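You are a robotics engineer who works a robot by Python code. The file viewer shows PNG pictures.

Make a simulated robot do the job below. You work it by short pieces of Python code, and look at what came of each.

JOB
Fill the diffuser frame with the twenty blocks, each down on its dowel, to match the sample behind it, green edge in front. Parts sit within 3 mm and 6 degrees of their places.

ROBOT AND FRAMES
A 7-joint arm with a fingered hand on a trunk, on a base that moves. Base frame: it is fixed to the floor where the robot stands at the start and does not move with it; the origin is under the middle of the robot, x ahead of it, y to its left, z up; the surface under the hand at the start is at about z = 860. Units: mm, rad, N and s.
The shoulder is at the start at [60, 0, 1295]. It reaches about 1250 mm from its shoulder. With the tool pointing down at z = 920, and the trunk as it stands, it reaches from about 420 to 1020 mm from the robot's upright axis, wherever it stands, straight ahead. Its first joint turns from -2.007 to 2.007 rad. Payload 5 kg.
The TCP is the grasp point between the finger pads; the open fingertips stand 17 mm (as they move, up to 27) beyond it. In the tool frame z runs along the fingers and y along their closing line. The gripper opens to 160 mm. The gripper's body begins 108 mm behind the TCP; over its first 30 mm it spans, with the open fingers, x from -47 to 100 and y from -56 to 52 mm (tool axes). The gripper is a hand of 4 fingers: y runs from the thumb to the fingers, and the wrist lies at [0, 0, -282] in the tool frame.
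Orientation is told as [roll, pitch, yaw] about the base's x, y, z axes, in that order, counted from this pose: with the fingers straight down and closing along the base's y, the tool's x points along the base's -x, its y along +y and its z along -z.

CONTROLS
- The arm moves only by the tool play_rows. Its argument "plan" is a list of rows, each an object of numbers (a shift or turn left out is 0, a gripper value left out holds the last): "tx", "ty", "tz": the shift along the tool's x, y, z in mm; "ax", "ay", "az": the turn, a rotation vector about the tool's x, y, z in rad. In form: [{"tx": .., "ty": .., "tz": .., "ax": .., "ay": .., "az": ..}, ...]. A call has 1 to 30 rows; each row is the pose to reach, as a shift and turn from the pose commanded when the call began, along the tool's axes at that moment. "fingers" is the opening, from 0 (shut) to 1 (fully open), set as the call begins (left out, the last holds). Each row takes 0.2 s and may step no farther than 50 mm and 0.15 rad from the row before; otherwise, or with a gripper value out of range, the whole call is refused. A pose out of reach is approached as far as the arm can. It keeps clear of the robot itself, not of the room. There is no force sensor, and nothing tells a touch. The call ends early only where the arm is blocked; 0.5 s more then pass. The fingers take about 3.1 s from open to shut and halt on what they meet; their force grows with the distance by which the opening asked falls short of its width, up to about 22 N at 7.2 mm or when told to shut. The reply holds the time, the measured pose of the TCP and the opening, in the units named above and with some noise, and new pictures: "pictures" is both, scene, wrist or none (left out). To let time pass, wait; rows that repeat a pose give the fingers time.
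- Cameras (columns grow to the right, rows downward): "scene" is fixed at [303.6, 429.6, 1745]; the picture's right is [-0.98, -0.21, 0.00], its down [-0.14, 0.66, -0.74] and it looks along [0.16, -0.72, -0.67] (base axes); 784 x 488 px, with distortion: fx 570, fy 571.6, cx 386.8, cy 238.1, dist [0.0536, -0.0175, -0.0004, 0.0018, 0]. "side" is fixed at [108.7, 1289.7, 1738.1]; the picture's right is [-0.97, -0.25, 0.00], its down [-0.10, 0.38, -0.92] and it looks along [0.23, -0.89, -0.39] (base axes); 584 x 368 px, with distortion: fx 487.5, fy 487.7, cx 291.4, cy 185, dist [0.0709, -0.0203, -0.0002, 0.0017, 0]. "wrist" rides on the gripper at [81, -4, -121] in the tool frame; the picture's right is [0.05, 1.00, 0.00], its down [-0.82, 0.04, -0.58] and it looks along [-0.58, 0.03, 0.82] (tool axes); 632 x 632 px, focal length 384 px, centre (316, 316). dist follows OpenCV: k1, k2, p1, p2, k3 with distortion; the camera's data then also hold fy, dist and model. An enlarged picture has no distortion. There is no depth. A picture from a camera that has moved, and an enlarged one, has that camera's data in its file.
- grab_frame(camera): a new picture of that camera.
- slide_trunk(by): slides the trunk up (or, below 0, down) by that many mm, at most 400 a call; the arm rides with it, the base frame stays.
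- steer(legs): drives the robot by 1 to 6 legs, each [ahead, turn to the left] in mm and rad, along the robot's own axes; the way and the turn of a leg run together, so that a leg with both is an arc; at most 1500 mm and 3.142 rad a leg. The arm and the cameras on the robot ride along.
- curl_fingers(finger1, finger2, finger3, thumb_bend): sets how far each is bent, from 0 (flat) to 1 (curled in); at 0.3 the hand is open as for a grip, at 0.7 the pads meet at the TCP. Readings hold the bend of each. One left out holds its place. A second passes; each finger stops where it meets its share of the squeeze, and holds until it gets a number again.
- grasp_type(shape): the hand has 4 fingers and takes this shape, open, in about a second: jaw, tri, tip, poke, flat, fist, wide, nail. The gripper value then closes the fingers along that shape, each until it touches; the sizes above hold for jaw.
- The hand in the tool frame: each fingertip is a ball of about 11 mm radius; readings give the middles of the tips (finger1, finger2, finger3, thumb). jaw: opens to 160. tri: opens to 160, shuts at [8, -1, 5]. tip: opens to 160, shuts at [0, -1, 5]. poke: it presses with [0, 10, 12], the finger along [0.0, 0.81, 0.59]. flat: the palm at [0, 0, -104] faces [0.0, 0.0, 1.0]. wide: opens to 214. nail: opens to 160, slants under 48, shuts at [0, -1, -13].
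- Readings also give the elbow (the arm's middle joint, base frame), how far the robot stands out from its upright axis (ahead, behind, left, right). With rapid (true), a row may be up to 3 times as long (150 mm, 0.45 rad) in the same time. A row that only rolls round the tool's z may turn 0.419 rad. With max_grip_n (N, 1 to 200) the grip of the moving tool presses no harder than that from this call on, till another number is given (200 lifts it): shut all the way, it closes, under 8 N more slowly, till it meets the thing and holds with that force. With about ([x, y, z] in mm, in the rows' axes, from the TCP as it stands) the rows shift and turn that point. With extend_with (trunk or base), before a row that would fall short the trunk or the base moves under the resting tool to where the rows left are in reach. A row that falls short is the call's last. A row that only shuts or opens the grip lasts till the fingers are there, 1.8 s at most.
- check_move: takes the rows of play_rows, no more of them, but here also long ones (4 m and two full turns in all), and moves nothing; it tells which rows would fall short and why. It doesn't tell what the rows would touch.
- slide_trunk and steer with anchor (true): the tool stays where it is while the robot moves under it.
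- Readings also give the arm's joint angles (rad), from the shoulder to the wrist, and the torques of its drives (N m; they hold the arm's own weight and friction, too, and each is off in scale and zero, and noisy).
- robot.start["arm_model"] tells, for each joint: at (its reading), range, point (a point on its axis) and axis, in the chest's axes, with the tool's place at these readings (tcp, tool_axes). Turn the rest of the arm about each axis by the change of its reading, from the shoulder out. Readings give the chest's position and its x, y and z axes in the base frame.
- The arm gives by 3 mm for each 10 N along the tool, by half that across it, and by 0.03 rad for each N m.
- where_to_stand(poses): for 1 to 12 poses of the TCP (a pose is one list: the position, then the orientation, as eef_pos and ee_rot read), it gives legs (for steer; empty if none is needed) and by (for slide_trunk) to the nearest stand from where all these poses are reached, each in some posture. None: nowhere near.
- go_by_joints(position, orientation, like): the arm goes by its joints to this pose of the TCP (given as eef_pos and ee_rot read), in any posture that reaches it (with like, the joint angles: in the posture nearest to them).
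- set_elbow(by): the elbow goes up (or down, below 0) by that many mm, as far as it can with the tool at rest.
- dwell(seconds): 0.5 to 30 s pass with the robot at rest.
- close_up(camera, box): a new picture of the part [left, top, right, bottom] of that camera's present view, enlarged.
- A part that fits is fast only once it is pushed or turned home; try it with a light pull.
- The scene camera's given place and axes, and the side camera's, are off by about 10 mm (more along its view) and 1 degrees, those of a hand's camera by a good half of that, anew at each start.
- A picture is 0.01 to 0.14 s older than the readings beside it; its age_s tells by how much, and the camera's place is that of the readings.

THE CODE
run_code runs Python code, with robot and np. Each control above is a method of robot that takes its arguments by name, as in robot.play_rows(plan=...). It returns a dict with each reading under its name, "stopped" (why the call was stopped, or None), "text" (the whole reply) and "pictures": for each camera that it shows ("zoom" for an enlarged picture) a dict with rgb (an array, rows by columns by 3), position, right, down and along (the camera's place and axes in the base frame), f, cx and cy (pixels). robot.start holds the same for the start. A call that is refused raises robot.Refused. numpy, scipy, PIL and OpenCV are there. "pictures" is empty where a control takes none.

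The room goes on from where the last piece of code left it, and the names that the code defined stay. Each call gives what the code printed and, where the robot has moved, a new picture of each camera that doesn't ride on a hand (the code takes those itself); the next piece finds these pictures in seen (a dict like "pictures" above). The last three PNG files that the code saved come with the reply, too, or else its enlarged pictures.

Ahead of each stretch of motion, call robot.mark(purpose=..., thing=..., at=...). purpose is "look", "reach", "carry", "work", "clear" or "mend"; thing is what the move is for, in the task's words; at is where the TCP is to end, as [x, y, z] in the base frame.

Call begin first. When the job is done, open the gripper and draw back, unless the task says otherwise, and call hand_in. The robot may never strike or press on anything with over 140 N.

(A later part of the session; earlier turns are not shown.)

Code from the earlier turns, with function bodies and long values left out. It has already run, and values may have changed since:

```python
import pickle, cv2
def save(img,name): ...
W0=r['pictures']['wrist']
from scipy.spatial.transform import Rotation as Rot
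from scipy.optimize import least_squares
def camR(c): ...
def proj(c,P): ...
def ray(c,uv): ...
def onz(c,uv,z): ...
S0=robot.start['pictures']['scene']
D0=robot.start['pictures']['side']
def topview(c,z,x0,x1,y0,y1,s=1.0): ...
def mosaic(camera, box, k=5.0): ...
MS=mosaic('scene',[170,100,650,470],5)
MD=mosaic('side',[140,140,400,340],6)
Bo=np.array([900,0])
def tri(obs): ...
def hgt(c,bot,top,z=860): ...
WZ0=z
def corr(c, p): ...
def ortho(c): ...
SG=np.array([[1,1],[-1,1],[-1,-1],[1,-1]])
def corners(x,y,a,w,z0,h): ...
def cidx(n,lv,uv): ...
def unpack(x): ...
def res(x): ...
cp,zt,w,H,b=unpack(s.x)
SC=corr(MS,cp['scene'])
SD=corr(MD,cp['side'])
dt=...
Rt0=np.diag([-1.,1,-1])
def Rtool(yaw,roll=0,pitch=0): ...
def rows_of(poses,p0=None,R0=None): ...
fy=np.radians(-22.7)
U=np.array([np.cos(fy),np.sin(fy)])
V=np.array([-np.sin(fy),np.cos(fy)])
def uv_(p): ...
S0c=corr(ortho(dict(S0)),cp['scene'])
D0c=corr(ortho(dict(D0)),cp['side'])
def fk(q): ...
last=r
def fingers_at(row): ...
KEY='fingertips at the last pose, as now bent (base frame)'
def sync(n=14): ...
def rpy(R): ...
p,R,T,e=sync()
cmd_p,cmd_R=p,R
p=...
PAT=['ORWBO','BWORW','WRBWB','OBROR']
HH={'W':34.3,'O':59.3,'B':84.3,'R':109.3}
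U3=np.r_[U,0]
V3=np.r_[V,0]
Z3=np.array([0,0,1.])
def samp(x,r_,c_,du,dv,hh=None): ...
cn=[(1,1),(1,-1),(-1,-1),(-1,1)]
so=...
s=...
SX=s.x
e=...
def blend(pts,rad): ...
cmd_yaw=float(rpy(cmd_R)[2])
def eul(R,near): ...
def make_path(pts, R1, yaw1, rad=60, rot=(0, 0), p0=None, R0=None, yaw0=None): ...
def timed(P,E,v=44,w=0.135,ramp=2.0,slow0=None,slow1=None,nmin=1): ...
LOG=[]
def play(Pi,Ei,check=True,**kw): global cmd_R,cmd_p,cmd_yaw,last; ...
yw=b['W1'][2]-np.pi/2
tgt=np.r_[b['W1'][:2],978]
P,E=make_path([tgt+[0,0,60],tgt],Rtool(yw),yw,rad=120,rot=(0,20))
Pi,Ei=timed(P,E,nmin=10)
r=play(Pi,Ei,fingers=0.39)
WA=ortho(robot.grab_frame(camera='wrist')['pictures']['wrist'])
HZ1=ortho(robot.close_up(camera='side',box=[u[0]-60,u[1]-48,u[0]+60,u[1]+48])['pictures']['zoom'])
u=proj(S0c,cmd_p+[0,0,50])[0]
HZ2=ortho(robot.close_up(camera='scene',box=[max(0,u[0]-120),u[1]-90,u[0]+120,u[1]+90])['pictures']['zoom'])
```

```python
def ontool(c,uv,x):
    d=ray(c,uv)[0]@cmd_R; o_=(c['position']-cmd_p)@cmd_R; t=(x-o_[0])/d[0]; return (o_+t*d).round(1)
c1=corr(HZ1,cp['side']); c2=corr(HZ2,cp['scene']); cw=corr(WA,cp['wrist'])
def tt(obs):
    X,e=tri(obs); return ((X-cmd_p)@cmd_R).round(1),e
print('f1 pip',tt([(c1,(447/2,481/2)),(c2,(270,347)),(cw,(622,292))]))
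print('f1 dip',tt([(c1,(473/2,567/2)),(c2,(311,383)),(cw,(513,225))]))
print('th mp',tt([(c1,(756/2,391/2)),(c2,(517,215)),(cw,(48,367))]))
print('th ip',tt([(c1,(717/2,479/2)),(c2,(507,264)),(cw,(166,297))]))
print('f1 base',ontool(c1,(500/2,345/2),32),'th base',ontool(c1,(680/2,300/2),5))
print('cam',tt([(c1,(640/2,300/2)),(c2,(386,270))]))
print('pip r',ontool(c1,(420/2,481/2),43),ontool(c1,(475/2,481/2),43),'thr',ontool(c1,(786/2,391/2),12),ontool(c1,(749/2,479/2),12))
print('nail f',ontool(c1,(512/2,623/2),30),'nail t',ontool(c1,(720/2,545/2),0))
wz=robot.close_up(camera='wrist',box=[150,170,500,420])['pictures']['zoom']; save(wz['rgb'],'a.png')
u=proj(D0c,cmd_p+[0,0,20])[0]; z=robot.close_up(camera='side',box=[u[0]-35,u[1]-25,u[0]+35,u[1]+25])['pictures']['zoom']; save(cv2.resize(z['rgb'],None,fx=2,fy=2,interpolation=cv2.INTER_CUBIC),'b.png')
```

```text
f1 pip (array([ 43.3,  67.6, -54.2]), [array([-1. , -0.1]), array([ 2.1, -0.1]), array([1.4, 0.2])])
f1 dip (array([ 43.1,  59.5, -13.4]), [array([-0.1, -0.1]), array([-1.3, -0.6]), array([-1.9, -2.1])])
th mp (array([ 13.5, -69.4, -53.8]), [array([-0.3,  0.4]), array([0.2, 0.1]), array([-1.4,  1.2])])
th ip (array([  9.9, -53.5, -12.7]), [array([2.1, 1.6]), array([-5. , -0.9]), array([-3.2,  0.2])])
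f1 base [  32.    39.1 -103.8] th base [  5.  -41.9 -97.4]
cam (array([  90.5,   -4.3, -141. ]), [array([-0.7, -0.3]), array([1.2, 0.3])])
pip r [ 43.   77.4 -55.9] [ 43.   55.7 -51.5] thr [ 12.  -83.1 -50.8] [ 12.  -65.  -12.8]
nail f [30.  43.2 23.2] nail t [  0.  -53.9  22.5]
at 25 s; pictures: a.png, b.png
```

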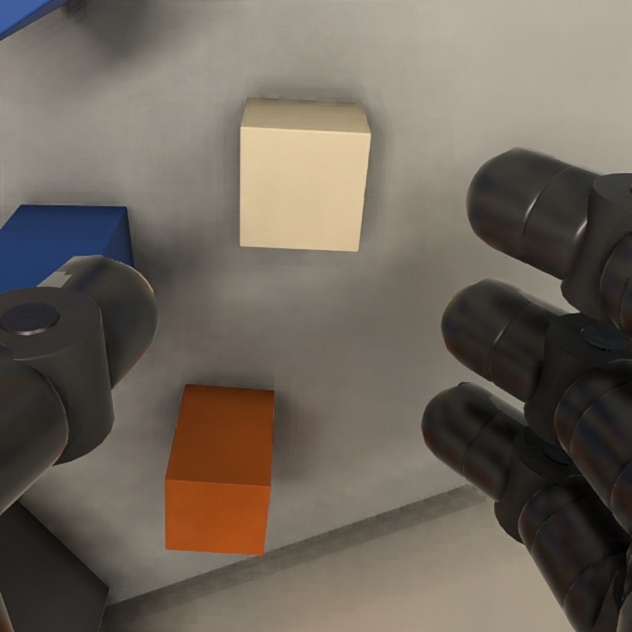

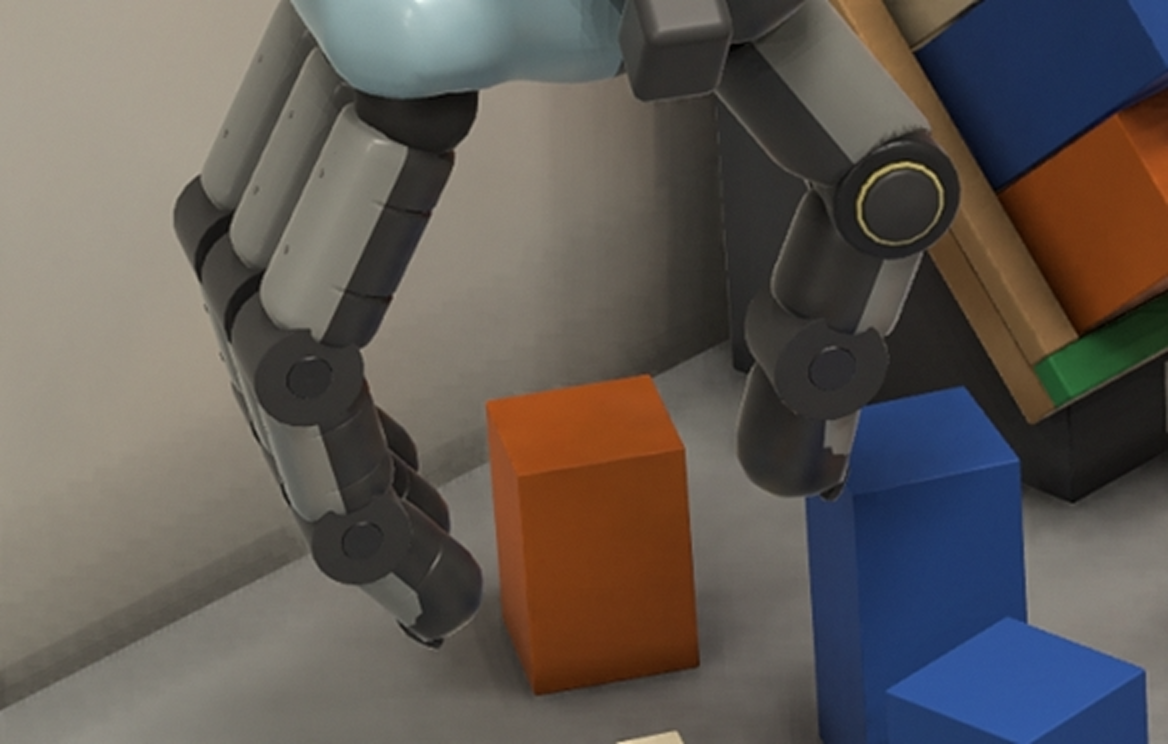

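```python
src=r'''
import time
SN=['w','hW','hO','hB','hR','p','ru','rv','t','hf','hr','rd','hd','one']; SI={n:i for i,n in enumerate(SN)}
def L(**k):
    v=np.zeros(len(SN))
    for a,c in k.items(): v[SI[a]]=c
    return v
def poseRt(x): return Rot.from_euler('xyz',x[3:6]).as_matrix(), x[:3]   # x,y,z(bottom),roll,pitch,yaw
def hand_spheres(w,step=6.0):
    d=(w-61)/2; S=[]
    def cap(a,b_,ra,rb):
        a=np.array(a,float);b_=np.array(b_,float); n=int(np.linalg.norm(b_-a)/step)+2
        for t in np.linspace(0,1,n): S.append(np.r_[a+(b_-a)*t,ra+(rb-ra)*t])
    for x in (-30,0,30):
        tip=(x,40+d,6);dip=(x,59+d*.75,-14+d*.0);pip=(x,67+d*.35,-55);bs=(x,38,-106)
        cap(tip,dip,11,13);cap(dip,pip,13,13.5);cap(pip,bs,13.5,14); S.append(np.array([x,39+d,16,3.5]))
    tip=(0,-44+-d,4);ip=(0,-54-d*.8,-14);mp=(0,-70-d*.2,-55);bs=(0,-40,-100)
    cap(tip,ip,12,13);cap(ip,mp,13,15.5);cap(mp,bs,15.5,15); S.append(np.array([0,-46-d,14.5,3.5]))
    nf=len(S)
    for x in (-25,0,27):
        for y in (-35,0,32):
            for z in (-127,-150): S.append(np.array([x,y,z,24.]))
    S.append(np.array([87,-4,-128,19.]));S.append(np.array([65,-4,-135,12.]));S.append(np.array([-52,0,-150,17.]))
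    for z in (-190,-220,-250): S.append(np.array([0,0,z,38.]))
    S.append(np.array([0,0,-282,58.]))
    return np.array(S),nf
def box_of(n,pose,sh):
    R,t=poseRt(pose); h=sh[SI['h'+n[0]]]; w=sh[0]
    return R,t+R@[0,0,h/2],np.array([w/2,w/2,h/2])
def frame_boxes(pose,sh):
    R,t=poseRt(pose); g=lambda k:sh[SI[k]]; out=[]
    ru,rv,th,hr=g('ru'),g('rv'),g('t'),g('hr')
    for s in (-1,1):
        out.append((R,t+R@[s*(ru+th/2),0,hr/2],np.array([th/2,rv+th,hr/2])))
        out.append((R,t+R@[0,s*(rv+th/2),hr/2],np.array([ru,th/2,hr/2])))
    return out
def dowel_boxes(pose,sh):
    R,t=poseRt(pose); g=lambda k:sh[SI[k]]
    return {(r,c):(R,t+R@[(r-1.5)*g('p'),(2-c)*g('p'),g('hf')+g('hd')/2],np.array([g('rd'),g('rd'),g('hd')/2])) for r in range(4) for c in range(5)}
def sample_boxes():
    th=SX[3]; e1=U3*np.cos(th)+Z3*np.sin(th); n=-U3*np.sin(th)+Z3*np.cos(th); R=np.c_[e1,V3,n]; out=[]
    for r in range(4):
        for c in range(5):
            h=HH[PAT[r][c]]; out.append((R,samp(SX,r,c,0,0,h/2),np.array([20.5,20.5,h/2])))
    out.append((R,samp(SX,1.5,2,0,0,-2),np.array([96,116,8.])))
    Rf=np.c_[U3,V3,Z3]
    out.append((Rf,770*U3-31*V3+880*Z3,np.array([65,110,20.])))
    out.append((R,779*U3-291*V3+960*Z3-3*n,np.array([95,113,4.])))
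    out.append((Rf,780*U3-291*V3+875*Z3,np.array([58,105,15.])))
    return out
def hit_box(o,X,bx,m=0.0,back=1.0):
    R,c,h=bx; a=(o-c)@R; d=(X-o)@R; ln=np.linalg.norm(d,axis=1); d=np.where(abs(d)<1e-9,1e-9,d)
    t1=(-(h+m)-a)/d; t2=((h+m)-a)/d
    tn=np.minimum(t1,t2).max(1); tf=np.maximum(t1,t2).min(1)
    return (tn<tf)&(tf>0)&(tn<1-back/ln)
def hit_sph(o,X,S,m):
    d=X-o; ln=np.linalg.norm(d,axis=1); d=d/ln[:,None]; c=S[:,:3]-o
    t=np.clip(d@c.T,0,ln[:,None]); D2=(c*c).sum(1)[None]-2*t*(d@c.T)+t*t
    return (D2<(S[:,3]+m)**2).any(1)
def seg_samples(Aa,Ab,sh,step,trim=1.5):
    ln=np.linalg.norm((Ab-Aa)@sh); n=max(2,int(ln/step)); ts=np.linspace(trim/ln,1-trim/ln,n)
    return Aa[None]+(Ab-Aa)[None]*ts[:,None,None], np.tile(((Ab-Aa)@sh)/ln,(n,1))
def block_edges(n,pose,sh,o,step,bottom=True):
    R,t=poseRt(pose); ol=(o-t)@R; hk='h'+n[0]; w=sh[0]; h=sh[SI[hk]]
    def Pt(i,lv): return np.array([L(w=SG[i%4][0]/2),L(w=SG[i%4][1]/2),L(**{hk:lv})])
    N=np.array([[0,1],[-1,0],[0,-1],[1,0]]) # face i between corner i and i+1
    dist=np.linalg.norm(ol-[0,0,h/2]); f=(N@ol[:2]-w/2)/dist; ft=(ol[2]-h)/dist
    vis=f>0; thin=(f>-0.01)&(f<0.05); out=[]
    for i in range(4):
        if (vis[i] or ft>0) and not thin[i]: out.append(seg_samples(Pt(i,1),Pt(i+1,1),sh,step))
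        if vis[i] and not thin[i] and bottom: out.append(seg_samples(Pt(i,0),Pt(i+1,0),sh,step))
        if (vis[i] or vis[i-1]) and not(thin[i] or thin[i-1]): out.append(seg_samples(Pt(i,0),Pt(i,1),sh,step))
    if not out: return np.zeros((0,3,len(SN))),np.zeros((0,3))
    return np.concatenate([a for a,_ in out]),np.concatenate([a for _,a in out])
def frame_edges(pose,sh,o,step,dowels=True):
    R,t=poseRt(pose); ol=(o-t)@R; out=[]; g=lambda k:sh[SI[k]]
    def Pt(i,outer,z): return np.array([L(ru=SG[i%4][0],t=SG[i%4][0]*outer),L(rv=SG[i%4][1],t=SG[i%4][1]*outer),z])
    N=np.array([[0,1],[-1,0],[0,-1],[1,0]]); ext=np.array([g('rv'),g('ru'),g('rv'),g('ru')])
    for i in range(4):
        a=(N[i]@ol[:2]-ext[i])/np.linalg.norm(ol)
        if abs(a)<0.15: continue
        out.append(seg_samples(Pt(i,1,L(hr=1)),Pt(i+1,1,L(hr=1)),sh,step*1.5,4))
        out.append(seg_samples(Pt(i,0,L(hr=1)),Pt(i+1,0,L(hr=1)),sh,step*1.5,4))
        if a>0.2: out.append(seg_samples(Pt(i,1,L()),Pt(i+1,1,L()),sh,step*1.5,4))
    ids=[np.full(len(a),-1) for a,_ in out]
    if dowels:
      for r in range(4):
        for c in range(5):
            cc=np.array([r-1.5,2-c]); d=ol[:2]-cc*g('p'); ph=np.arctan2(d[1],d[0]); el=np.arctan2(ol[2]-g('hf'),np.linalg.norm(d)); As=[];Ts=[]
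            def add(a,zf,T): As.append(np.array([L(p=cc[0],rd=np.cos(a)),L(p=cc[1],rd=np.sin(a)),L(hf=1,hd=zf)])); Ts.append(T)
            for a in ph+np.radians([-70,-45,-20,0,20,45,70]): add(a,0,[-np.sin(a),np.cos(a),0])
            for a in ph+np.radians([-89,89]):
                for zf in (0.15,0.35,0.55): add(a,zf,[0,0,1])
            out.append((np.array(As),np.array(Ts,float))); ids.append(np.full(len(As),r*5+c))
    return np.concatenate([a for a,_ in out]),np.concatenate([a for _,a in out]),np.concatenate(ids)
def prep(c):
    c=ortho(dict(c)); im=c['rgb'].astype(np.float32); im=np.sqrt(im+8)*16
    c['g']=cv2.GaussianBlur(im,(0,0),0.9); return c
def search(img,u,nrm,rad,thr=1.2):
    s=np.arange(-rad-2,rad+2.01,0.5); tg=np.c_[-nrm[:,1],nrm[:,0]]; prof=0
    for k in (-3,-1.5,0,1.5,3):
        Q=(u+k*tg)[:,None,:]+s[None,:,None]*nrm[:,None,:]
        prof=prof+cv2.remap(img,Q[...,0].astype(np.float32),Q[...,1].astype(np.float32),cv2.INTER_CUBIC,borderMode=cv2.BORDER_REPLICATE)/5
    g=np.linalg.norm(prof[:,2:]-prof[:,:-2],axis=2); s=s[1:-1]
    pk=np.zeros_like(g,bool); pk[:,1:-1]=(g[:,1:-1]>=g[:,2:])&(g[:,1:-1]>g[:,:-2])
    sc=np.where(pk&(abs(s)<=rad),g*np.exp(-0.5*(s/(0.8*rad))**2),0); i=np.clip(sc.argmax(1),1,len(s)-2); ar=np.arange(len(u))
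    a,b_,c=g[ar,i-1],g[ar,i],g[ar,i+1]; off=0.5*(a-c)/np.minimum(a-2*b_+c,-1e-6)
    return s[i]+0.5*np.clip(off,-1,1), (sc.max(1)>thr), b_
def measure(cam,img,objs,which,sh,hand,radmm,step=3.0,hm=2.5,extra=(),dowels=True,minpx=2.5):
    """cam: corrected camera of image img; objs: name->pose; returns list of (name,A,m,n,mm_per_px)"""
    o=cam['position']; boxes={n:box_of(n,p,sh) for n,p in objs.items() if n!='F'}; out=[]
    fb=frame_boxes(objs['F'],sh) if 'F' in objs else []; db=dowel_boxes(objs['F'],sh) if 'F' in objs else {}
    sb=sample_boxes(); Hh,Ww=img.shape[:2]
    for n in which:
        if n=='F': A_,T,ids=frame_edges(objs[n],sh,o,step,dowels)
        else: A_,T=block_edges(n,objs[n],sh,o,step)
        if not len(A_): continue
        R,t=poseRt(objs[n]); X=(A_@sh)@R.T+t; T=T@R.T
        dep=(X-o)@cam['along']; ok=dep>40
        if not ok.any(): continue
        u=proj(cam,X); ok&=(u[:,0]>12)&(u[:,1]>12)&(u[:,0]<Ww-12)&(u[:,1]<Hh-12)
        if not ok.any(): continue
        for k,bx in boxes.items():
            if k!=n: ok&=~hit_box(o,X,bx,0.8,1.5)
        for bx in list(sb)+list(extra): ok&=~hit_box(o,X,bx,3)
        for bx in fb: ok&=~hit_box(o,X,bx,(-0.3 if n=='F' else 0.8))
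        for (r,c),bx in db.items():
            hb=hit_box(o,X,bx,0.5)
            ok&=~(hb&(ids!=r*5+c)) if n=='F' else ~hb
        if hand is not None: ok&=~hit_sph(o,X,hand,hm)
        tg=proj(cam,X+T*0.5)-u; ln=np.linalg.norm(tg,axis=1); mmpx=dep/cam['f']; ok&=ln*mmpx>0.08
        if not ok.any(): continue
        A_,u,tg,mmpx=A_[ok],u[ok],tg[ok]/ln[ok,None],mmpx[ok]; nr=np.c_[-tg[:,1],tg[:,0]]
        rad=max(minpx,radmm/np.median(mmpx))
        s,good,g=search(img,u,nr,rad)
        if good.any(): out.append((n,A_[good],(u+nr*s[:,None])[good],nr[good],mmpx[good]))
    return out
def eres(cam,ms,objs,sh):
    r=[]
    for n,A_,m,nr,mm in ms:
        R,t=poseRt(objs[n]); r.append(((proj(cam,(A_@sh)@R.T+t)-m)*nr).sum(1))
    return np.concatenate(r) if r else np.zeros(0)
def draw(cam,rgb,ms,objs,sh):
    im=rgb.copy()
    for n,A_,m,nr,mm in ms:
        R,t=poseRt(objs[n]); u=proj(cam,(A_@sh)@R.T+t); e=abs(((u-m)*nr).sum(1))
        for a,b_,ee in zip(u,m,e):
            cv2.circle(im,(int(a[0]*8),int(a[1]*8)),12,(0,255,0) if ee<1.0 else ((255,255,0) if ee<2 else (255,0,255)),-1,cv2.LINE_AA,3)
    return im
def world_hand(p,R,w,wrist=False):
    S,nf=hand_spheres(w); S=S[:nf].copy() if wrist else S.copy(); S[:,:3]=S[:,:3]@R.T+p; return S
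def toolpose(r): return np.array(r['eef_pos'],float),Rtool(r['ee_rot'][2],r['ee_rot'][0],r['ee_rot'][1])
'''
exec(src); open('lib1.py','w').write(src)
t0=time.time()
WM1=prep(mosaic('wrist',[0,0,632,560],2)); print(time.time()-t0)
Rn,pn=toolpose(last)[1],toolpose(last)[0]
print('cam in tool',(WM1['position']-pn)@Rn,camR(WM1)@Rn)
p0_,R0_=toolpose(robot.start); print((W0['position']-p0_)@R0_,camR(W0)@R0_)
sh=L(w=39.3,hW=33.9,hO=58.8,hB=83.8,hR=109,p=40.9,ru=83,rv=103.5,t=11.5,hf=10,hr=16,rd=4.8,hd=15,one=1)
objs={n:np.array([v[0],v[1],zt,0,0,v[2]]) for n,v in b.items()}
Pd=onz(SC,dt.reshape(-1,2),zt+25); objs['F']=np.r_[Pd.mean(0)[:2],zt,0,0,fy]
MSp=prep(MS); MDp=prep(MD)
c=corr(MSp,cp['scene']); ms=measure(c,MSp['g'],objs,list(objs),sh,world_hand(p0_,R0_,160),1.5)
save(draw(c,MS['rgb'],ms,objs,sh)[600:1500,900:1900],'a.png')
c=corr(WM1,cp['wrist']); ms=measure(c,WM1['g'],objs,list(objs),sh,world_hand(pn,Rn,61,True),3)
save(draw(c,WM1['rgb'],ms,objs,sh),'b.png')
```

```text
6.461441278457642
cam in tool [  81.874   -2.843 -121.842] [[ 0.05   0.999 -0.001]
 [-0.814  0.04  -0.579]
 [-0.579  0.03   0.815]]
[  80.021   -4.179 -120.624] [[ 0.052  0.999  0.001]
 [-0.816  0.043 -0.577]
 [-0.576  0.029  0.817]]
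at 25 s; pictures: a.png, b.png
```

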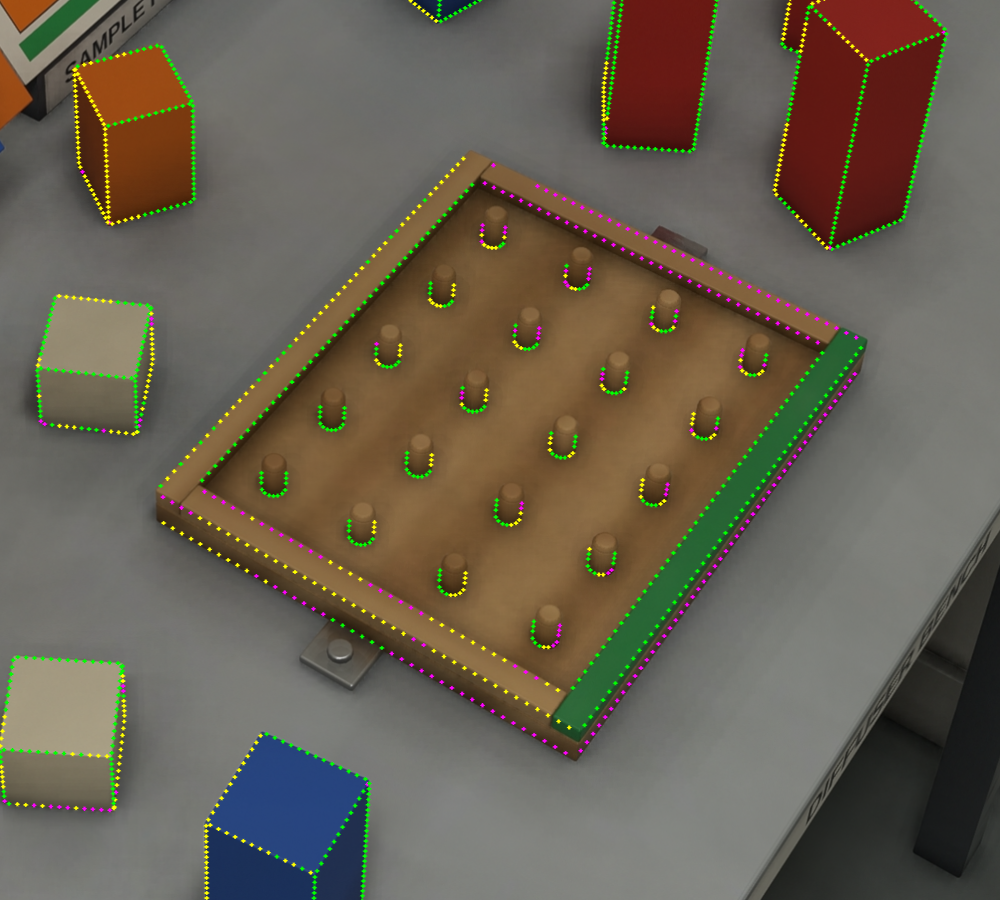

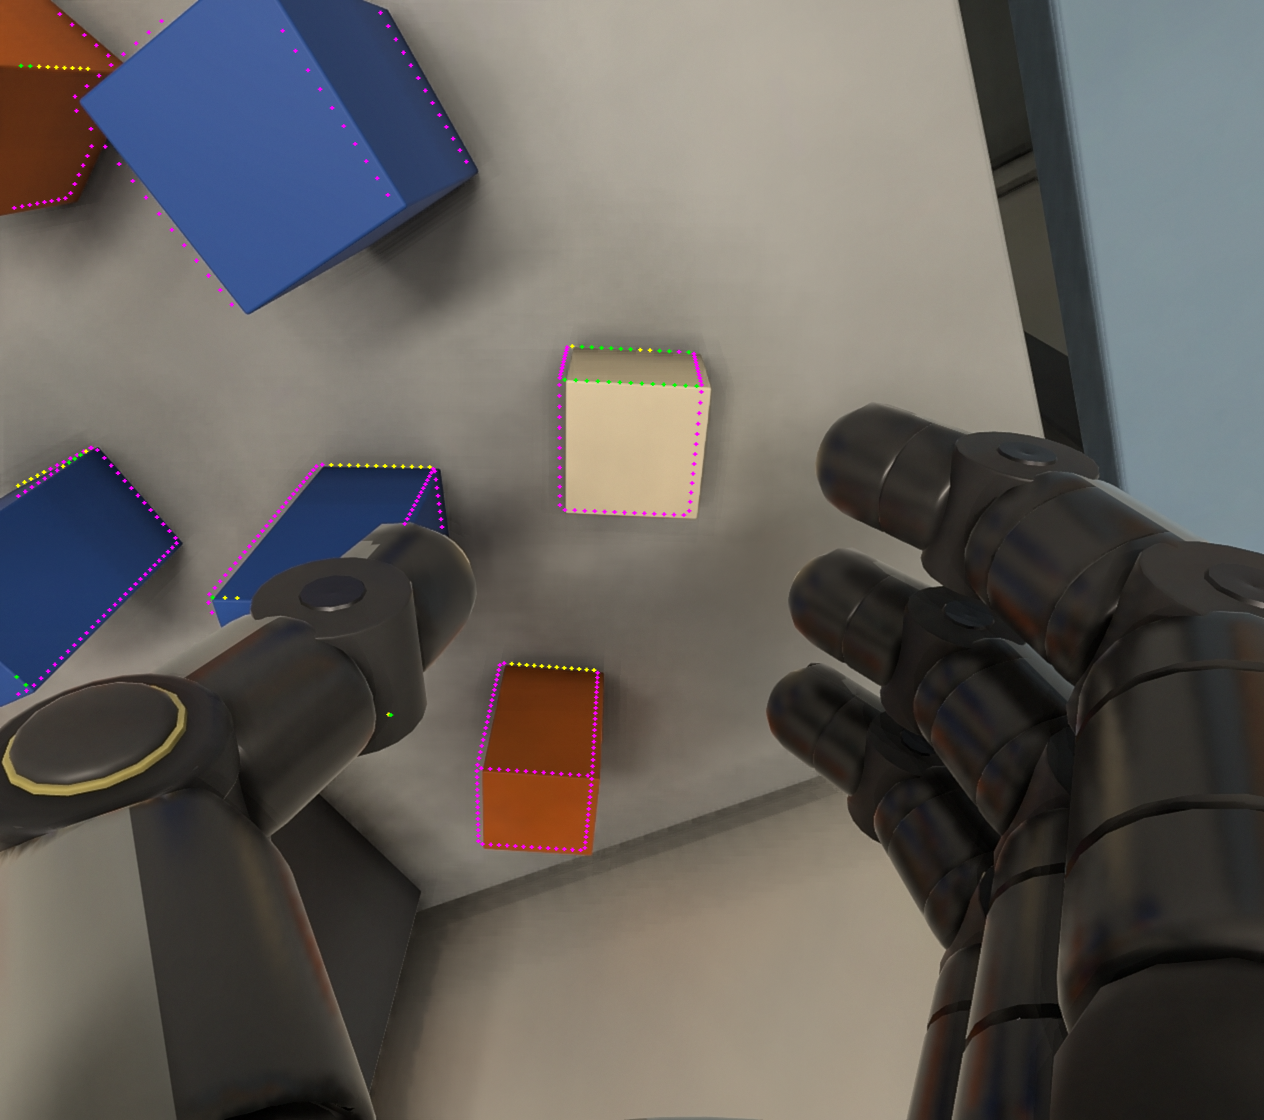

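```python
src2=r'''
MOUNT=dict(position=np.array([81.,-4,-121]),right=np.array([0.051,0.9987,0]),down=np.array([-0.815,0.0416,-0.578]),along=np.array([-0.5773,0.0295,0.816])); ortho(MOUNT)
def wrist_cam(img,p,R,mp,dv=np.zeros(6)):
    m=corr(MOUNT,mp); R2=Rot.from_rotvec(dv[3:]).as_matrix()@R; p2=p+dv[:3]+(R2-R)@np.array([0,0,200.])*1.0
    return dict(position=p2+R2@m['position'],right=R2@m['right'],down=R2@m['down'],along=R2@m['along'],f=img['f'],cx=img['cx'],cy=img['cy']),p2,R2
def view_cam(v,cp,dv=None):
    if v['kind']=='wrist': return wrist_cam(v['img'],v['p'],v['R'],cp['wrist'],v['dv'] if dv is None else dv)[0]
    return corr({k:v['img'][k] for k in ('position','right','down','along','f','cx','cy')},cp[v['kind']])
def tip_pts(mc,tips,rad,angs):
    out=[];cen=[]
    for i,(T,an) in enumerate(zip(tips,angs)):
        r=rad[0] if i<3 else rad[1]; d=T-mc['position']; D=np.linalg.norm(d); d=d/D
        e1=np.array([0,-1. if i<3 else 1,0]); e1=e1-d*(d@e1); e1/=np.linalg.norm(e1); e2=np.cross(d,e1)*(1 if i<3 else -1)
        for a in an: out.append(T-d*r*r/D+r*np.sqrt(1-r*r/D/D)*(np.cos(a)*e1+np.sin(a)*e2)); cen.append(T)
    return np.array(out),np.array(cen)
TANG=[np.radians(np.arange(-40,71,10))]*4
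def mount_cam(img,mp):
    m=corr(MOUNT,mp); m.update(f=img['f'],cx=img['cx'],cy=img['cy']); return m
def measure_tips(v,cp,rad,rp):
    mc=mount_cam(v['img'],cp['wrist']); X,C=tip_pts(mc,v['tips'],rad,TANG); u=proj(mc,X); nr=u-proj(mc,C); nr/=np.linalg.norm(nr,axis=1,keepdims=True)
    s,good,g=search(v['img']['g'],u,nr,rp,thr=6); return u+nr*s[:,None],nr,good
def bundle(views,radmm,remeasure=None,verbose=True):
    global cp,zt,sh,tiprad
    for v in views:
        if 'ms' in v and remeasure is not None and not any(v is q for q in remeasure): continue
        cam=view_cam(v,cp); ob={n:POSE[k] for n,k in v['state'].items()}
        v['ms']=measure(cam,v['img']['g'],ob,[n for n in ob if n not in v.get('skip',())],sh,v['hand'],radmm,step=v.get('step',5),extra=v.get('extra',()))
        v['ms']=[m for m in v['ms'] if len(m[1])>=6]
        if v.get('tips') is not None: v['mt']=measure_tips(v,cp,tiprad,radmm*5)
    keys=sorted({v['state'][m[0]] for v in views for m in v['ms']}); wv=[v for v in views if v['kind']=='wrist']
    free6=[k for k in keys if k.endswith('h')]
    idx={};n0=34
    for k in keys: m=6 if k in free6 else 3; idx[k]=slice(n0,n0+m); n0+=m
    for i,v in enumerate(wv): v['ix']=slice(n0,n0+6); n0+=6
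    x0=np.zeros(n0); x0[:34]=np.r_[cp['scene'],cp['side'],cp['wrist'],zt,sh[:13],tiprad]
    for k in keys: x0[idx[k]]=POSE[k] if k in free6 else POSE[k][[0,1,5]]
    for v in wv: x0[v['ix']]=v['dv']
    def pose_of(x,k):
        a=x[idx[k]]
        if k in free6: return a
        return np.array([a[0],a[1],x[18]+(x[19+SI['hf']] if k.endswith('f') else 0),0,0,a[2]])
    def vres(x,v):
        cp_=dict(scene=x[:6],side=x[6:12],wrist=x[12:18]); sh_=np.r_[x[19:32],1]
        cam=view_cam(v,cp_,x[v['ix']] if v['kind']=='wrist' else None)
        r=eres(cam,v['ms'],{m[0]:pose_of(x,v['state'][m[0]]) for m in v['ms']},sh_)/v.get('sig',1.0)
        if v.get('tips') is not None:
            mc=mount_cam(v['img'],cp_['wrist']); m,nr,good=v['mt']; X,_=tip_pts(mc,v['tips'],x[32:34],TANG)
            r=np.r_[r,(((proj(mc,X)-m)*nr).sum(1))[good]/3.0]
        return r
    sg=np.array([8,8,12,.012,.012,.012]); Ps=np.r_[sg,sg,sg*.55,5,np.full(13,2.),.5,1.,np.zeros(n0-34)]; Pm=np.r_[np.zeros(18),860,SH0[:13],11,12,x0[34:]]
    for k in keys: Ps[idx[k]]=[5,5,5,.05,.05,.1] if k in free6 else [5,5,.1]
    for v in wv: Ps[v['ix']]=[.4,.4,.4,.0015,.0015,.002]; Pm[v['ix']]=0
    x=x0.copy()
    for it in range(4):
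        Hm=np.diag(1/Ps**2); g=(x-Pm)/Ps**2
        for v in views:
            cols=list(range(18,34))+list({'scene':range(6),'side':range(6,12),'wrist':range(12,18)}[v['kind']])
            if v['kind']=='wrist': cols+=list(range(n0)[v['ix']])
            r=vres(x,v)
            if not len(r): continue
            J=[]
            for j in cols:
                y=x.copy(); y[j]+=1e-5; J.append((vres(y,v)-r)/1e-5)
            own=np.concatenate([np.full(len(m[1]),i) for i,m in enumerate(v['ms'])]+[np.full(len(r)-sum(len(m[1]) for m in v['ms']),-1)])
            for j in range(6):
                ks=[(i,v['state'][m[0]]) for i,m in enumerate(v['ms']) if j<3 or v['state'][m[0]] in free6]
                if not ks: continue
                y=x.copy()
                for i,k in ks: y[idx[k].start+j]+=1e-5
                d=(vres(y,v)-r)/1e-5
                for i,k in ks: J.append(d*(own==i)); cols.append(idx[k].start+j)
            J=np.array(J).T; sc=max(0.7,1.5*np.median(abs(r))); wt=0.35/(1+(r/sc)**2)
            Hm[np.ix_(cols,cols)]+=J.T@(J*wt[:,None]); g[cols]+=J.T@(wt*r)
        x-=np.linalg.solve(Hm,g)
    cp=dict(scene=x[:6].copy(),side=x[6:12].copy(),wrist=x[12:18].copy()); dz=x[18]-zt; zt=x[18]; sh=np.r_[x[19:32],1]; tiprad=x[32:34].copy()
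    for k in POSE:
        if k in keys: POSE[k]=pose_of(x,k).copy()
        elif not k.endswith('h'): POSE[k][2]+=dz
    for v in wv: v['dv']=x[v['ix']].copy()
    if verbose:
        sd=np.sqrt(np.diag(np.linalg.inv(Hm)))
        print('cp',cp,'\nsd wrist',sd[12:18],'zt',round(zt,2),round(sd[18],2),'tips',tiprad); print(dict(zip(SN,map(float,sh.round(2)))),'sd w',sd[19])
        print('res',[(v['kind'],len(vres(x,v)),round(float(np.median(abs(vres(x,v)))),2)) for v in views]); print('dv',[(v['dv']*[1,1,1,1e3,1e3,1e3]).round(1) for v in wv])
'''
exec(src2); open('lib2.py','w').write(src2)
SH0=sh.copy(); tiprad=np.array([11.,12.])
POSE={n:v.copy() for n,v in objs.items()}; STATE={n:n for n in objs}
pS,RS=np.array([619.4,152.3,1119.3]),Rtool(0)
p_,R_,T1,e=sync(); print(p_-cmd_p,T1)
def armbox(): return []
VIEWS=[dict(kind='scene',img=MSp,state=dict(STATE),hand=world_hand(pS,RS,160),skip=('O2',)),
 dict(kind='side',img=MDp,state=dict(STATE),hand=world_hand(pS,RS,160),extra=[(np.eye(3),np.array([-30,0,1150.]),np.array([200,135,60.]))]),
 dict(kind='wrist',img=prep(WZ0),state=dict(STATE),hand=world_hand(pS,RS,160,True),p=pS,R=RS,dv=np.zeros(6)),
 dict(kind='wrist',img=WM1,state=dict(STATE),hand=world_hand(cmd_p,cmd_R,61,True),p=cmd_p.copy(),R=cmd_R.copy(),dv=np.zeros(6),tips=T1)]
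t0=time.time()
for rad in (4,2.5,1.5,1.0): bundle(VIEWS,rad,verbose=rad==1.0)
print(time.time()-t0)
def show(v,name,crop=None):
    cam=view_cam(v,cp); im=draw(cam,v['img']['rgb'],v['ms'],{n:POSE[k] for n,k in v['state'].items()},sh)
    if v.get('tips') is not None:
        mc=mount_cam(v['img'],cp['wrist'])
        for a in proj(mc,tip_pts(mc,v['tips'],tiprad,TANG)[0]): cv2.circle(im,(int(a[0]),int(a[1])),2,(0,255,255),-1)
    save(im if crop is None else im[crop],name)
show(VIEWS[3],'a.png'); show(VIEWS[0],'b.png',np.s_[0:1500,900:1900])
print(POSE['W1'],POSE['F'])
```

```text
[-0.009  0.03   0.008] [[ 29.977  39.98    6.065]
 [  0.117  40.045   5.977]
 [-30.042  40.045   6.011]
 [ -0.081 -44.012   4.032]]
cp {'scene': array([-6.374, -3.212,  6.108, -0.018, -0.017, -0.003]), 'side': array([-3.053,  2.155,  6.412, -0.004,  0.001,  0.   ]), 'wrist': array([-3.758,  1.628, -5.14 ,  0.009,  0.004,  0.003])} 
sd wrist [0.616 0.492 1.362 0.002 0.002 0.002] zt 858.89 1.48 tips [10.692 11.596]
{'w': 39.55, 'hW': 34.56, 'hO': 59.1, 'hB': 84.13, 'hR': 108.88, 'p': 40.92, 'ru': 82.58, 'rv': 103.1, 't': 11.64, 'hf': 11.71, 'hr': 18.93, 'rd': 4.96, 'hd': 15.0, 'one': 1.0} sd w 0.07789944084407766
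res [('scene', 1842, 0.19), ('side', 1753, 0.17), ('wrist', 227, 0.18), ('wrist', 260, 0.2)]
dv [array([-0.1, -0. ,  0.2, -0.5,  0.3, -0.7]), array([ 0.1,  0. , -0.2,  0.8, -0.5,  0.7])]
4.464462518692017
[722.254  -3.593 858.892   0.      0.      0.657] [ 355.493 -315.322  858.892    0.       0.      -0.399]
at 25 s; pictures: scene, side, a.png, b.png
```

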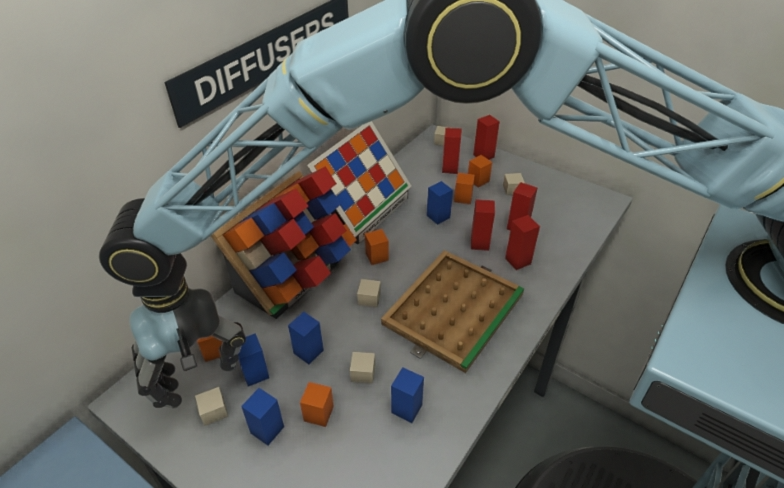

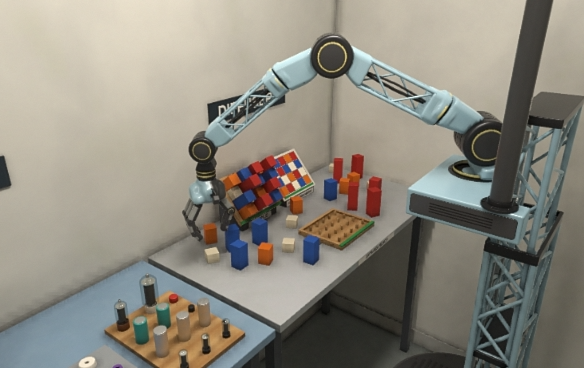

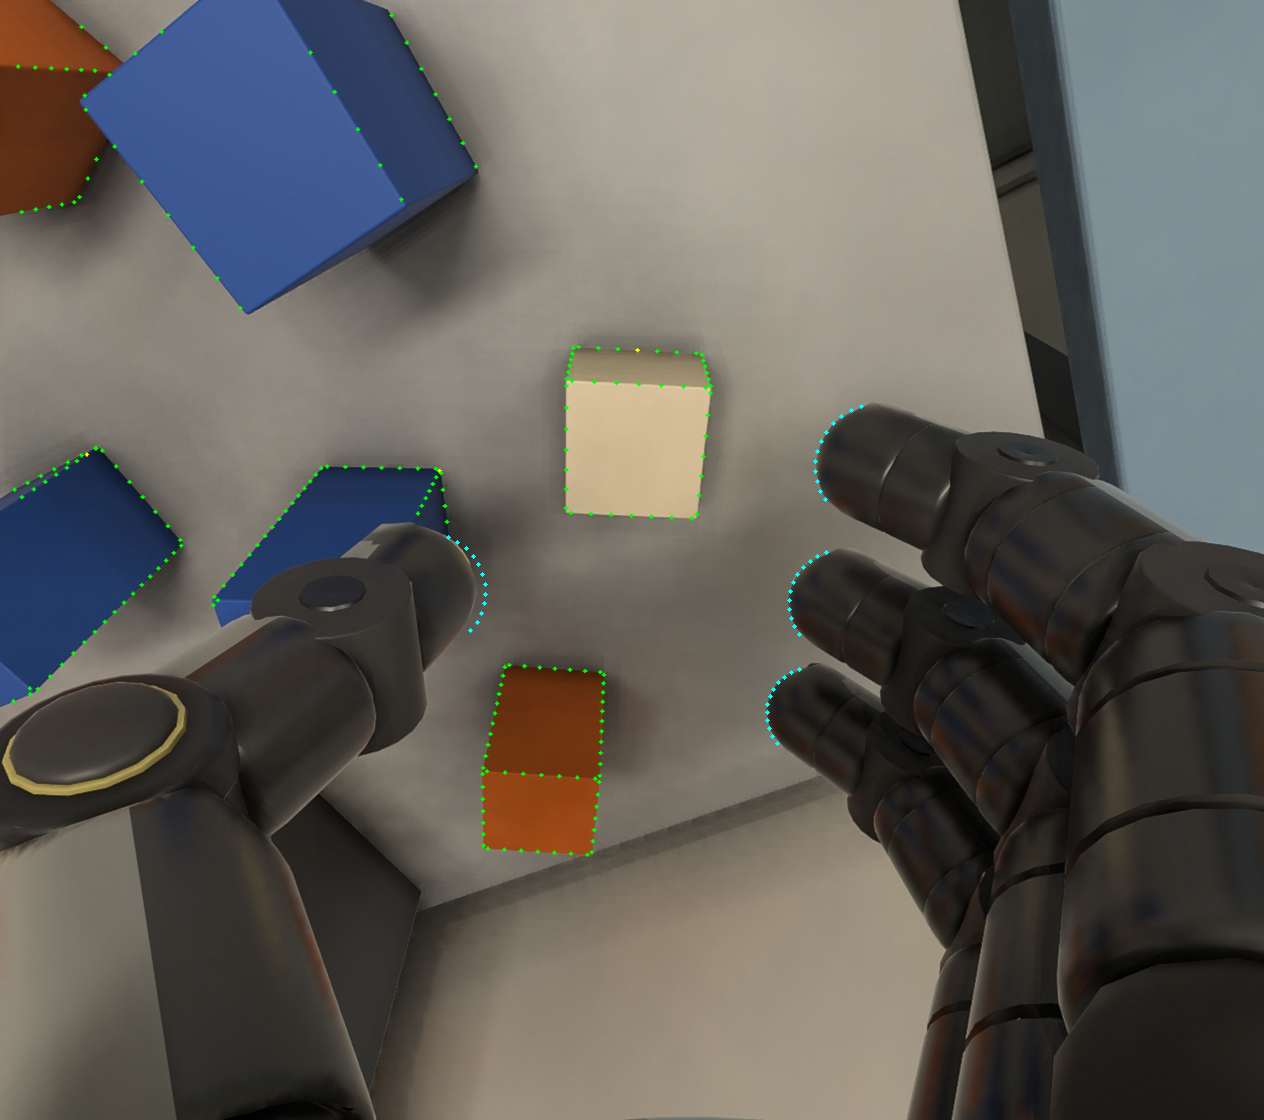

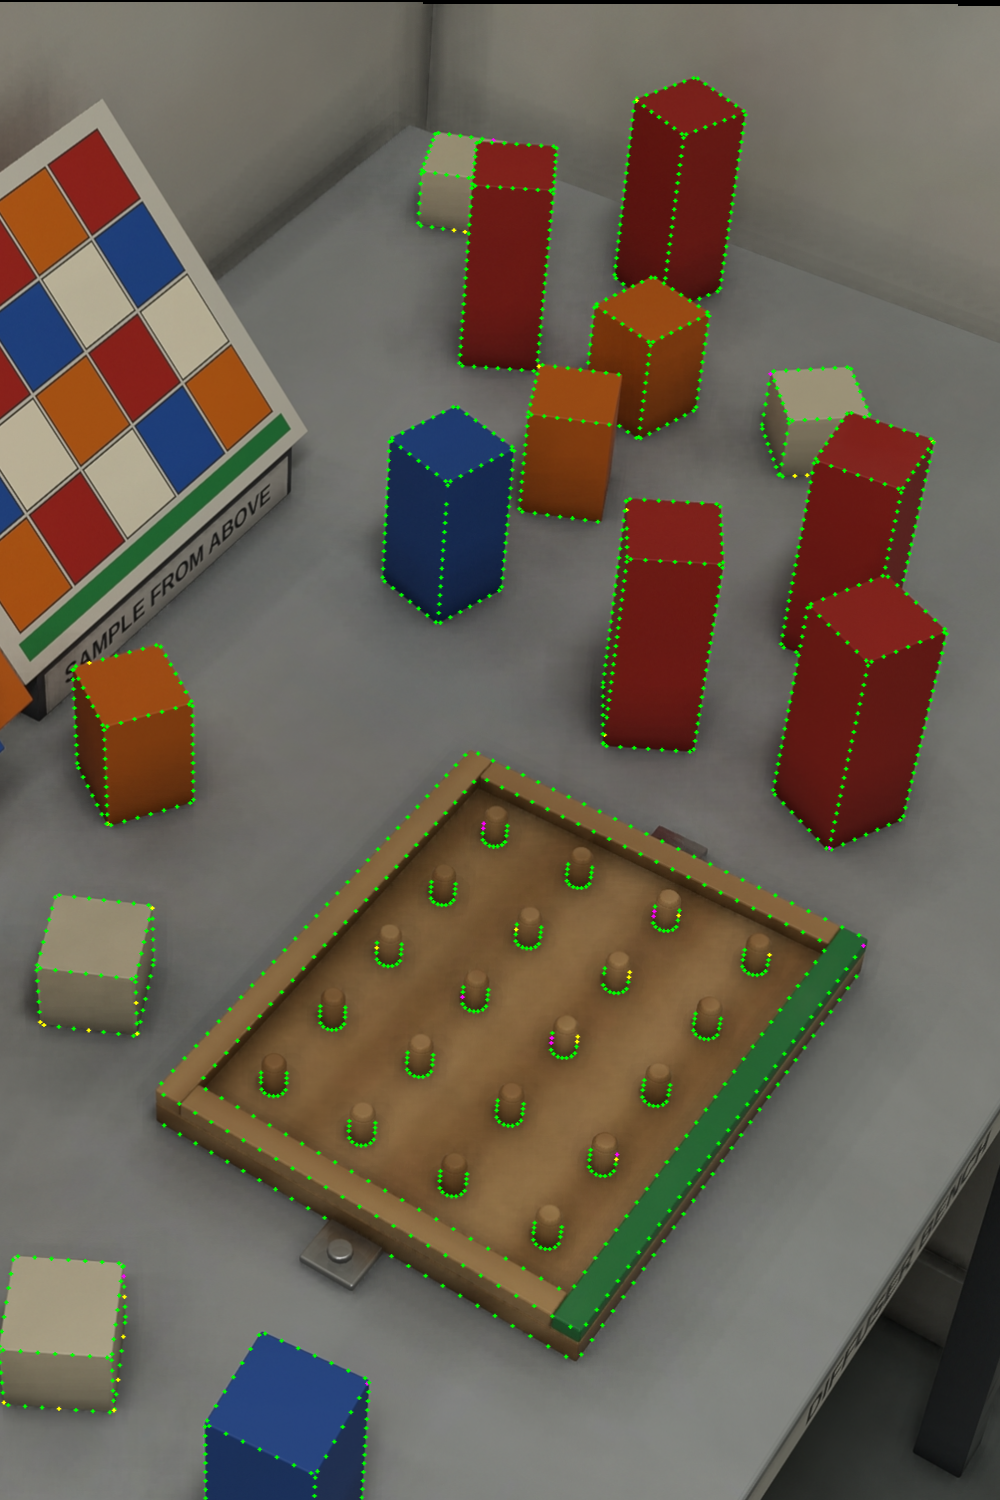

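```python
src2=src2.replace('SH0[:13],11,12,','SH0[:13],11,10.3,'); exec(src2); tiprad[1]=10
SH0=L(w=39.8,hW=35,hO=60,hB=85,hR=110,p=41.3,ru=83.4,rv=104,t=12,hf=12,hr=19.5,rd=5,hd=15,one=1)
for rad in (2,1.0): bundle(VIEWS,rad,verbose=rad==1.0)
src3=r'''
WALL_U,WALL_V=885.,-742.
def sd_box(X,bx):
    R,c,h=bx; q=abs((X-c)@R)-h; return np.linalg.norm(np.maximum(q,0),axis=1)+np.minimum(q.max(1),0)
def obstacles(state,excl=(),dowels=True):
    ob={n:box_of(n,POSE[k],sh) for n,k in state.items() if n!='F' and n not in excl}
    for i,bx in enumerate(sample_boxes()): ob['sample%d'%i]=bx
    for i,bx in enumerate(frame_boxes(POSE['F'],sh)): ob['rim%d'%i]=bx
    if dowels:
        for k,bx in dowel_boxes(POSE['F'],sh).items(): ob['dowel%d%d'%k]=bx
    Rf=np.c_[U3,V3,Z3]
    ob['wallB']=(Rf,(WALL_U+500)*U3+1000*Z3,np.array([500,3000,1000.])); ob['wallR']=(Rf,(WALL_V-500)*V3+1000*Z3,np.array([3000,500,1000.]))
    return ob
def clear_sph(S,ob):
    best=(1e9,None); c=S[:,:3].mean(0); rr=(np.linalg.norm(S[:,:3]-c,axis=1)+S[:,3]).max()
    for k,bx in ob.items():
        if np.linalg.norm(bx[1]-c)-np.linalg.norm(bx[2])-rr>min(best[0],60): continue
        d=(sd_box(S[:,:3],bx)-S[:,3]).min()
        if d<best[0]: best=(float(round(d,1)),k)
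    return best
def clear_path(Ps,Es,w,ob):
    S0_,_=hand_spheres(w); best=(1e9,None,0)
    for i,(p,e) in enumerate(zip(Ps,Es)):
        S=S0_.copy(); S[:,:3]=S[:,:3]@Rtool(e[2],e[0],e[1]).T+p; d=clear_sph(S,ob)
        if d[0]<best[0]: best=d+(i,)
    return best
def block_pts(n):
    w=sh[0]/2; h=sh[SI['h'+n[0]]]; g=np.linspace(-w,w,7); P=[(x,y,0) for x in g for y in g]
    P+=[(x,y,z) for z in np.arange(10,h,10) for x in g[::2] for y in g[::2] if max(abs(x),abs(y))>w-.1]
    return np.array(P)
def clear_held(Ps,Es,n,Rh,th,ob):
    B=block_pts(n)@Rh.T+th; best=(1e9,None,0)
    for i,(p,e) in enumerate(zip(Ps,Es)):
        d=clear_sph(np.c_[B@Rtool(e[2],e[0],e[1]).T+p,np.zeros(len(B))],ob)
        if d[0]<best[0]: best=d+(i,)
    return best
DEP={'W':1.5,'O':3.0,'B':3.0,'R':3.0}; YOFF=-1.8
def grasp_pose(n,yaw,pose=None):
    q=POSE[STATE[n]] if pose is None else pose; R=Rtool(yaw)
    return np.array([q[0],q[1],q[2]+sh[SI['h'+n[0]]]-DEP[n[0]]])-R@[0,YOFF,0],R
def cell_pose(r,c):
    F=POSE['F']; R,t=poseRt(F); p=t+R@[(r-1.5)*sh[5],(2-c)*sh[5],sh[SI['hf']]]; return np.r_[p,0,0,F[5]]
def grasp_opts(n,state,w=58):
    ob=obstacles(state,(n,)); out=[]
    for k in range(-4,2):
        yaw=POSE[n][5]+k*np.pi/2
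        if not -4.2<yaw<1.0: continue
        p,R=grasp_pose(n,yaw,POSE[n]); zs=np.arange(0,200,12)
        out.append((int(round(np.degrees(yaw))),)+clear_path([p+[0,0,z] for z in zs],[(0,0,yaw)]*len(zs),w,ob)[:2])
    return out
'''
exec(src3); open('lib3.py','w').write(src3)
for col,rem in (('W','WOBR'),('O','OBR'),('B','BR'),('R','R')):
    st={n:k for n,k in STATE.items() if n[0] in rem or n=='F'}
    for n in sorted(st):
        if n[0]==col: print(n,uv_(POSE[n])[0],grasp_opts(n,st))
SC=corr(MS,cp['scene']); SD=corr(MD,cp['side'])
for c,u in ((SC,Bo+(432,40)),(SD,(1146,60))):
    d=ray(c,u)[0]; print([uv_(c['position']+d*((v-c['position']@V3)/(d@V3)))[0] for v in (-720,-745,-770)])
```

```text
cp {'scene': array([-6.56 , -3.434,  5.738, -0.018, -0.017, -0.003]), 'side': array([-3.555,  1.896,  5.901, -0.004,  0.002,  0.001]), 'wrist': array([-3.639,  1.804, -5.228,  0.009,  0.003,  0.003])} 
sd wrist [0.573 0.46  1.291 0.002 0.002 0.002] zt 858.98 1.4 tips [10.573  9.904]
{'w': 39.55, 'hW': 34.6, 'hO': 59.13, 'hB': 84.17, 'hR': 108.92, 'p': 40.92, 'ru': 82.59, 'rv': 103.11, 't': 11.63, 'hf': 11.75, 'hr': 18.97, 'rd': 4.96, 'hd': 15.0, 'one': 1.0} sd w 0.07710140222392062
res [('scene', 1844, 0.19), ('side', 1751, 0.17), ('wrist', 227, 0.18), ('wrist', 267, 0.2)]
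dv [array([-0.1, -0. ,  0.2, -0.5,  0.3, -0.8]), array([ 0.1,  0. , -0.2,  1. , -0.4,  0.6])]
W1 [668. 275.] [(-232, -15.4, 'B2'), (-142, 20.1, 'B2'), (-52, 7.5, 'B2'), (38, 2.9, 'B1')]
W2 [506.  68.] [(-172, 30.4, 'O1'), (-82, 3.0, 'B3'), (8, 1.5, 'O1')]
W3 [602. -78.] [(-176, -4.8, 'sample8'), (-86, -27.7, 'sample3'), (4, 4.3, 'rim2')]
W4 [ 527. -564.] [(-163, 9.0, 'O5'), (-73, -13.6, 'O5'), (17, 27.3, 'R4')]
W5 [ 779. -643.] [(-182, 6.9, 'wallB'), (-92, 18.5, 'wallB'), (-2, 16.6, 'R1')]
O1 [519. 175.] [(-182, 19.2, 'B3'), (-92, -10.9, 'B1'), (-2, 6.6, 'B1')]
O2 [764. 190.] [(-235, 16.7, 'B2'), (-145, 25.6, 'B2'), (-55, 41.3, 'sample20'), (35, -3.9, 'B2')]
O3 [ 661. -183.] [(-236, -18.2, 'sample4'), (-146, -10.1, 'sample19'), (-56, -18.5, 'sample4'), (34, 11.4, 'sample19')]
O4 [ 609. -466.] [(-180, -11.5, 'O5'), (-90, 10.8, 'B5'), (0, -7.1, 'B5')]
O5 [ 613. -547.] [(-220, 6.0, 'R2'), (-130, -17.1, 'R1'), (-40, -11.5, 'O4'), (50, -9.8, 'R1')]
B1 [569. 247.] [(-201, 27.5, 'B2'), (-111, 16.7, 'B2'), (-21, 57.8, 'B2')]
B2 [664. 182.] [(-231, 9.0, 'B3'), (-141, 24.8, 'B1'), (-51, 16.1, 'B3'), (39, 17.2, 'B1')]
B3 [617.  91.] [(-206, -16.3, 'sample1'), (-116, -12.7, 'sample5'), (-26, 5.9, 'B2')]
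B4 [402.  81.] [(-195, 81.3, 'rim3'), (-105, 99.5, 'rim3'), (-15, 86.2, 'rim3')]
B5 [ 622. -373.] [(-219, 61.6, 'R3'), (-129, 24.1, 'R3'), (-39, 61.5, 'sample22'), (51, 22.3, 'R3')]
R1 [ 697. -549.] [(-174, 17.7, 'R2'), (-84, 36.9, 'R2'), (6, 47.9, 'R2')]
R2 [ 653. -647.] [(-225, 6.7, 'wallR'), (-135, 27.1, 'wallR'), (-45, 10.4, 'R1'), (45, -5.3, 'wallR')]
R3 [ 499. -349.] [(-173, 19.2, 'R4'), (-83, 24.6, 'R5'), (7, 12.2, 'R5')]
R4 [ 454. -447.] [(-198, 30.0, 'R5'), (-108, 26.2, 'R3'), (-18, 6.0, 'R3')]
R5 [ 405. -348.] [(-229, 19.0, 'R4'), (-139, -4.3, 'R3'), (-49, 16.3, 'R3'), (41, 21.4, 'R3')]
[array([ 848., -720.]), array([ 863., -745.]), array([ 877., -770.])]
[array([ 845., -720.]), array([ 861., -745.]), array([ 877., -770.])]
at 25 s; pictures: none, as the robot has not moved
```

```python
WALL_U=862.
n='W1'; yw=POSE[n][5]-np.pi/2; p,R=grasp_pose(n,yw); print(p)
P,E=make_path([p+[0,0,50],p],R,yw,rad=20,rot=(0,40)); Pi,Ei=timed(P,E,v=30,slow1=(5,10))
print(clear_path(P[::5],E[::5],62,obstacles(STATE,(n,))))
robot.mark(purpose='reach',thing='white block',at=[float(v) for v in p])
r=play(Pi,Ei)
def wrist_view(k=2,box=(0,0,632,560),tips=False,state=None,**kw):
    img=prep(mosaic('wrist',list(box),k)); w=last['width']
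    v=dict(kind='wrist',img=img,state=dict(STATE if state is None else state),hand=world_hand(cmd_p,cmd_R,w,True),p=cmd_p.copy(),R=cmd_R.copy(),dv=np.zeros(6),step=3,**kw)
    if tips: v['tips']=sync(10)[2]
    return v
v=wrist_view(tips=True); VIEWS.append(v)
for rad in (2.5,1.5,1.0): bundle(VIEWS,rad,remeasure=[v],verbose=rad==1.0)
show(v,'a.png')
pp,RR=wrist_cam(v['img'],v['p'],v['R'],cp['wrist'],v['dv'])[1:]
print('block top in tool',(POSE[n][:3]+[0,0,sh[1]]-pp)@RR, np.degrees(POSE[n][5]-np.pi/2-rpy(RR)[2]))
def fixed_zoom(camera,X,half,name=None,k=1):
    c=corr(S0 if camera=='scene' else D0,cp[camera]); u=proj(c,X)[0]; hy=half*0.62
    H_,W_=c['rgb'].shape[:2]
    z=robot.close_up(camera=camera,box=[float(max(0,u[0]-half)),float(max(0,u[1]-hy)),float(min(W_,u[0]+half)),float(min(H_,u[1]+hy))])['pictures']['zoom']
    if name: save(cv2.resize(z['rgb'],None,fx=k,fy=k,interpolation=cv2.INTER_CUBIC),name)
    return prep(z)
fixed_zoom('side',cmd_p,48,'b.png',2); fixed_zoom('scene',cmd_p,65,'c.png')
```

```text
[723.793  -2.448 892.077]
(7.5, 'B2', 58)
t 26.5 rows 6 cmd [723.8  -2.4 892.1] dp [ 0.8  0.9 -1.4] da [2. 1. 6.] w 62.6 q7 -0.405 stopped None
cp {'scene': array([-6.476, -3.544,  6.554, -0.018, -0.016, -0.003]), 'side': array([-3.515,  1.314,  8.505, -0.004,  0.002,  0.   ]), 'wrist': array([-3.843,  1.838, -6.025,  0.01 ,  0.004,  0.002])} 
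sd wrist [0.545 0.404 1.155 0.001 0.002 0.002] zt 860.46 1.21 tips [10.883 10.154]
{'w': 39.47, 'hW': 34.51, 'hO': 59.03, 'hB': 83.96, 'hR': 108.69, 'p': 40.84, 'ru': 82.42, 'rv': 102.9, 't': 11.61, 'hf': 11.72, 'hr': 18.93, 'rd': 4.95, 'hd': 15.0, 'one': 1.0} sd w 0.07020134419937324
res [('scene', 1844, 0.19), ('side', 1751, 0.17), ('wrist', 227, 0.21), ('wrist', 267, 0.24), ('wrist', 267, 0.18)]
dv [array([-0. , -0.1,  0.3, -0.6, -0.5, -1.6]), array([-0.1, -0.2,  0.1, -0.2, -0.2, -0.5]), array([ 0.1,  0.2, -0.3,  1.7,  0.3,  2.2])]
block top in tool [ 0.3   -2.886 -3.224] -0.08388305640316701
at 26 s; pictures: scene, side, a.png, b.png, c.png
```

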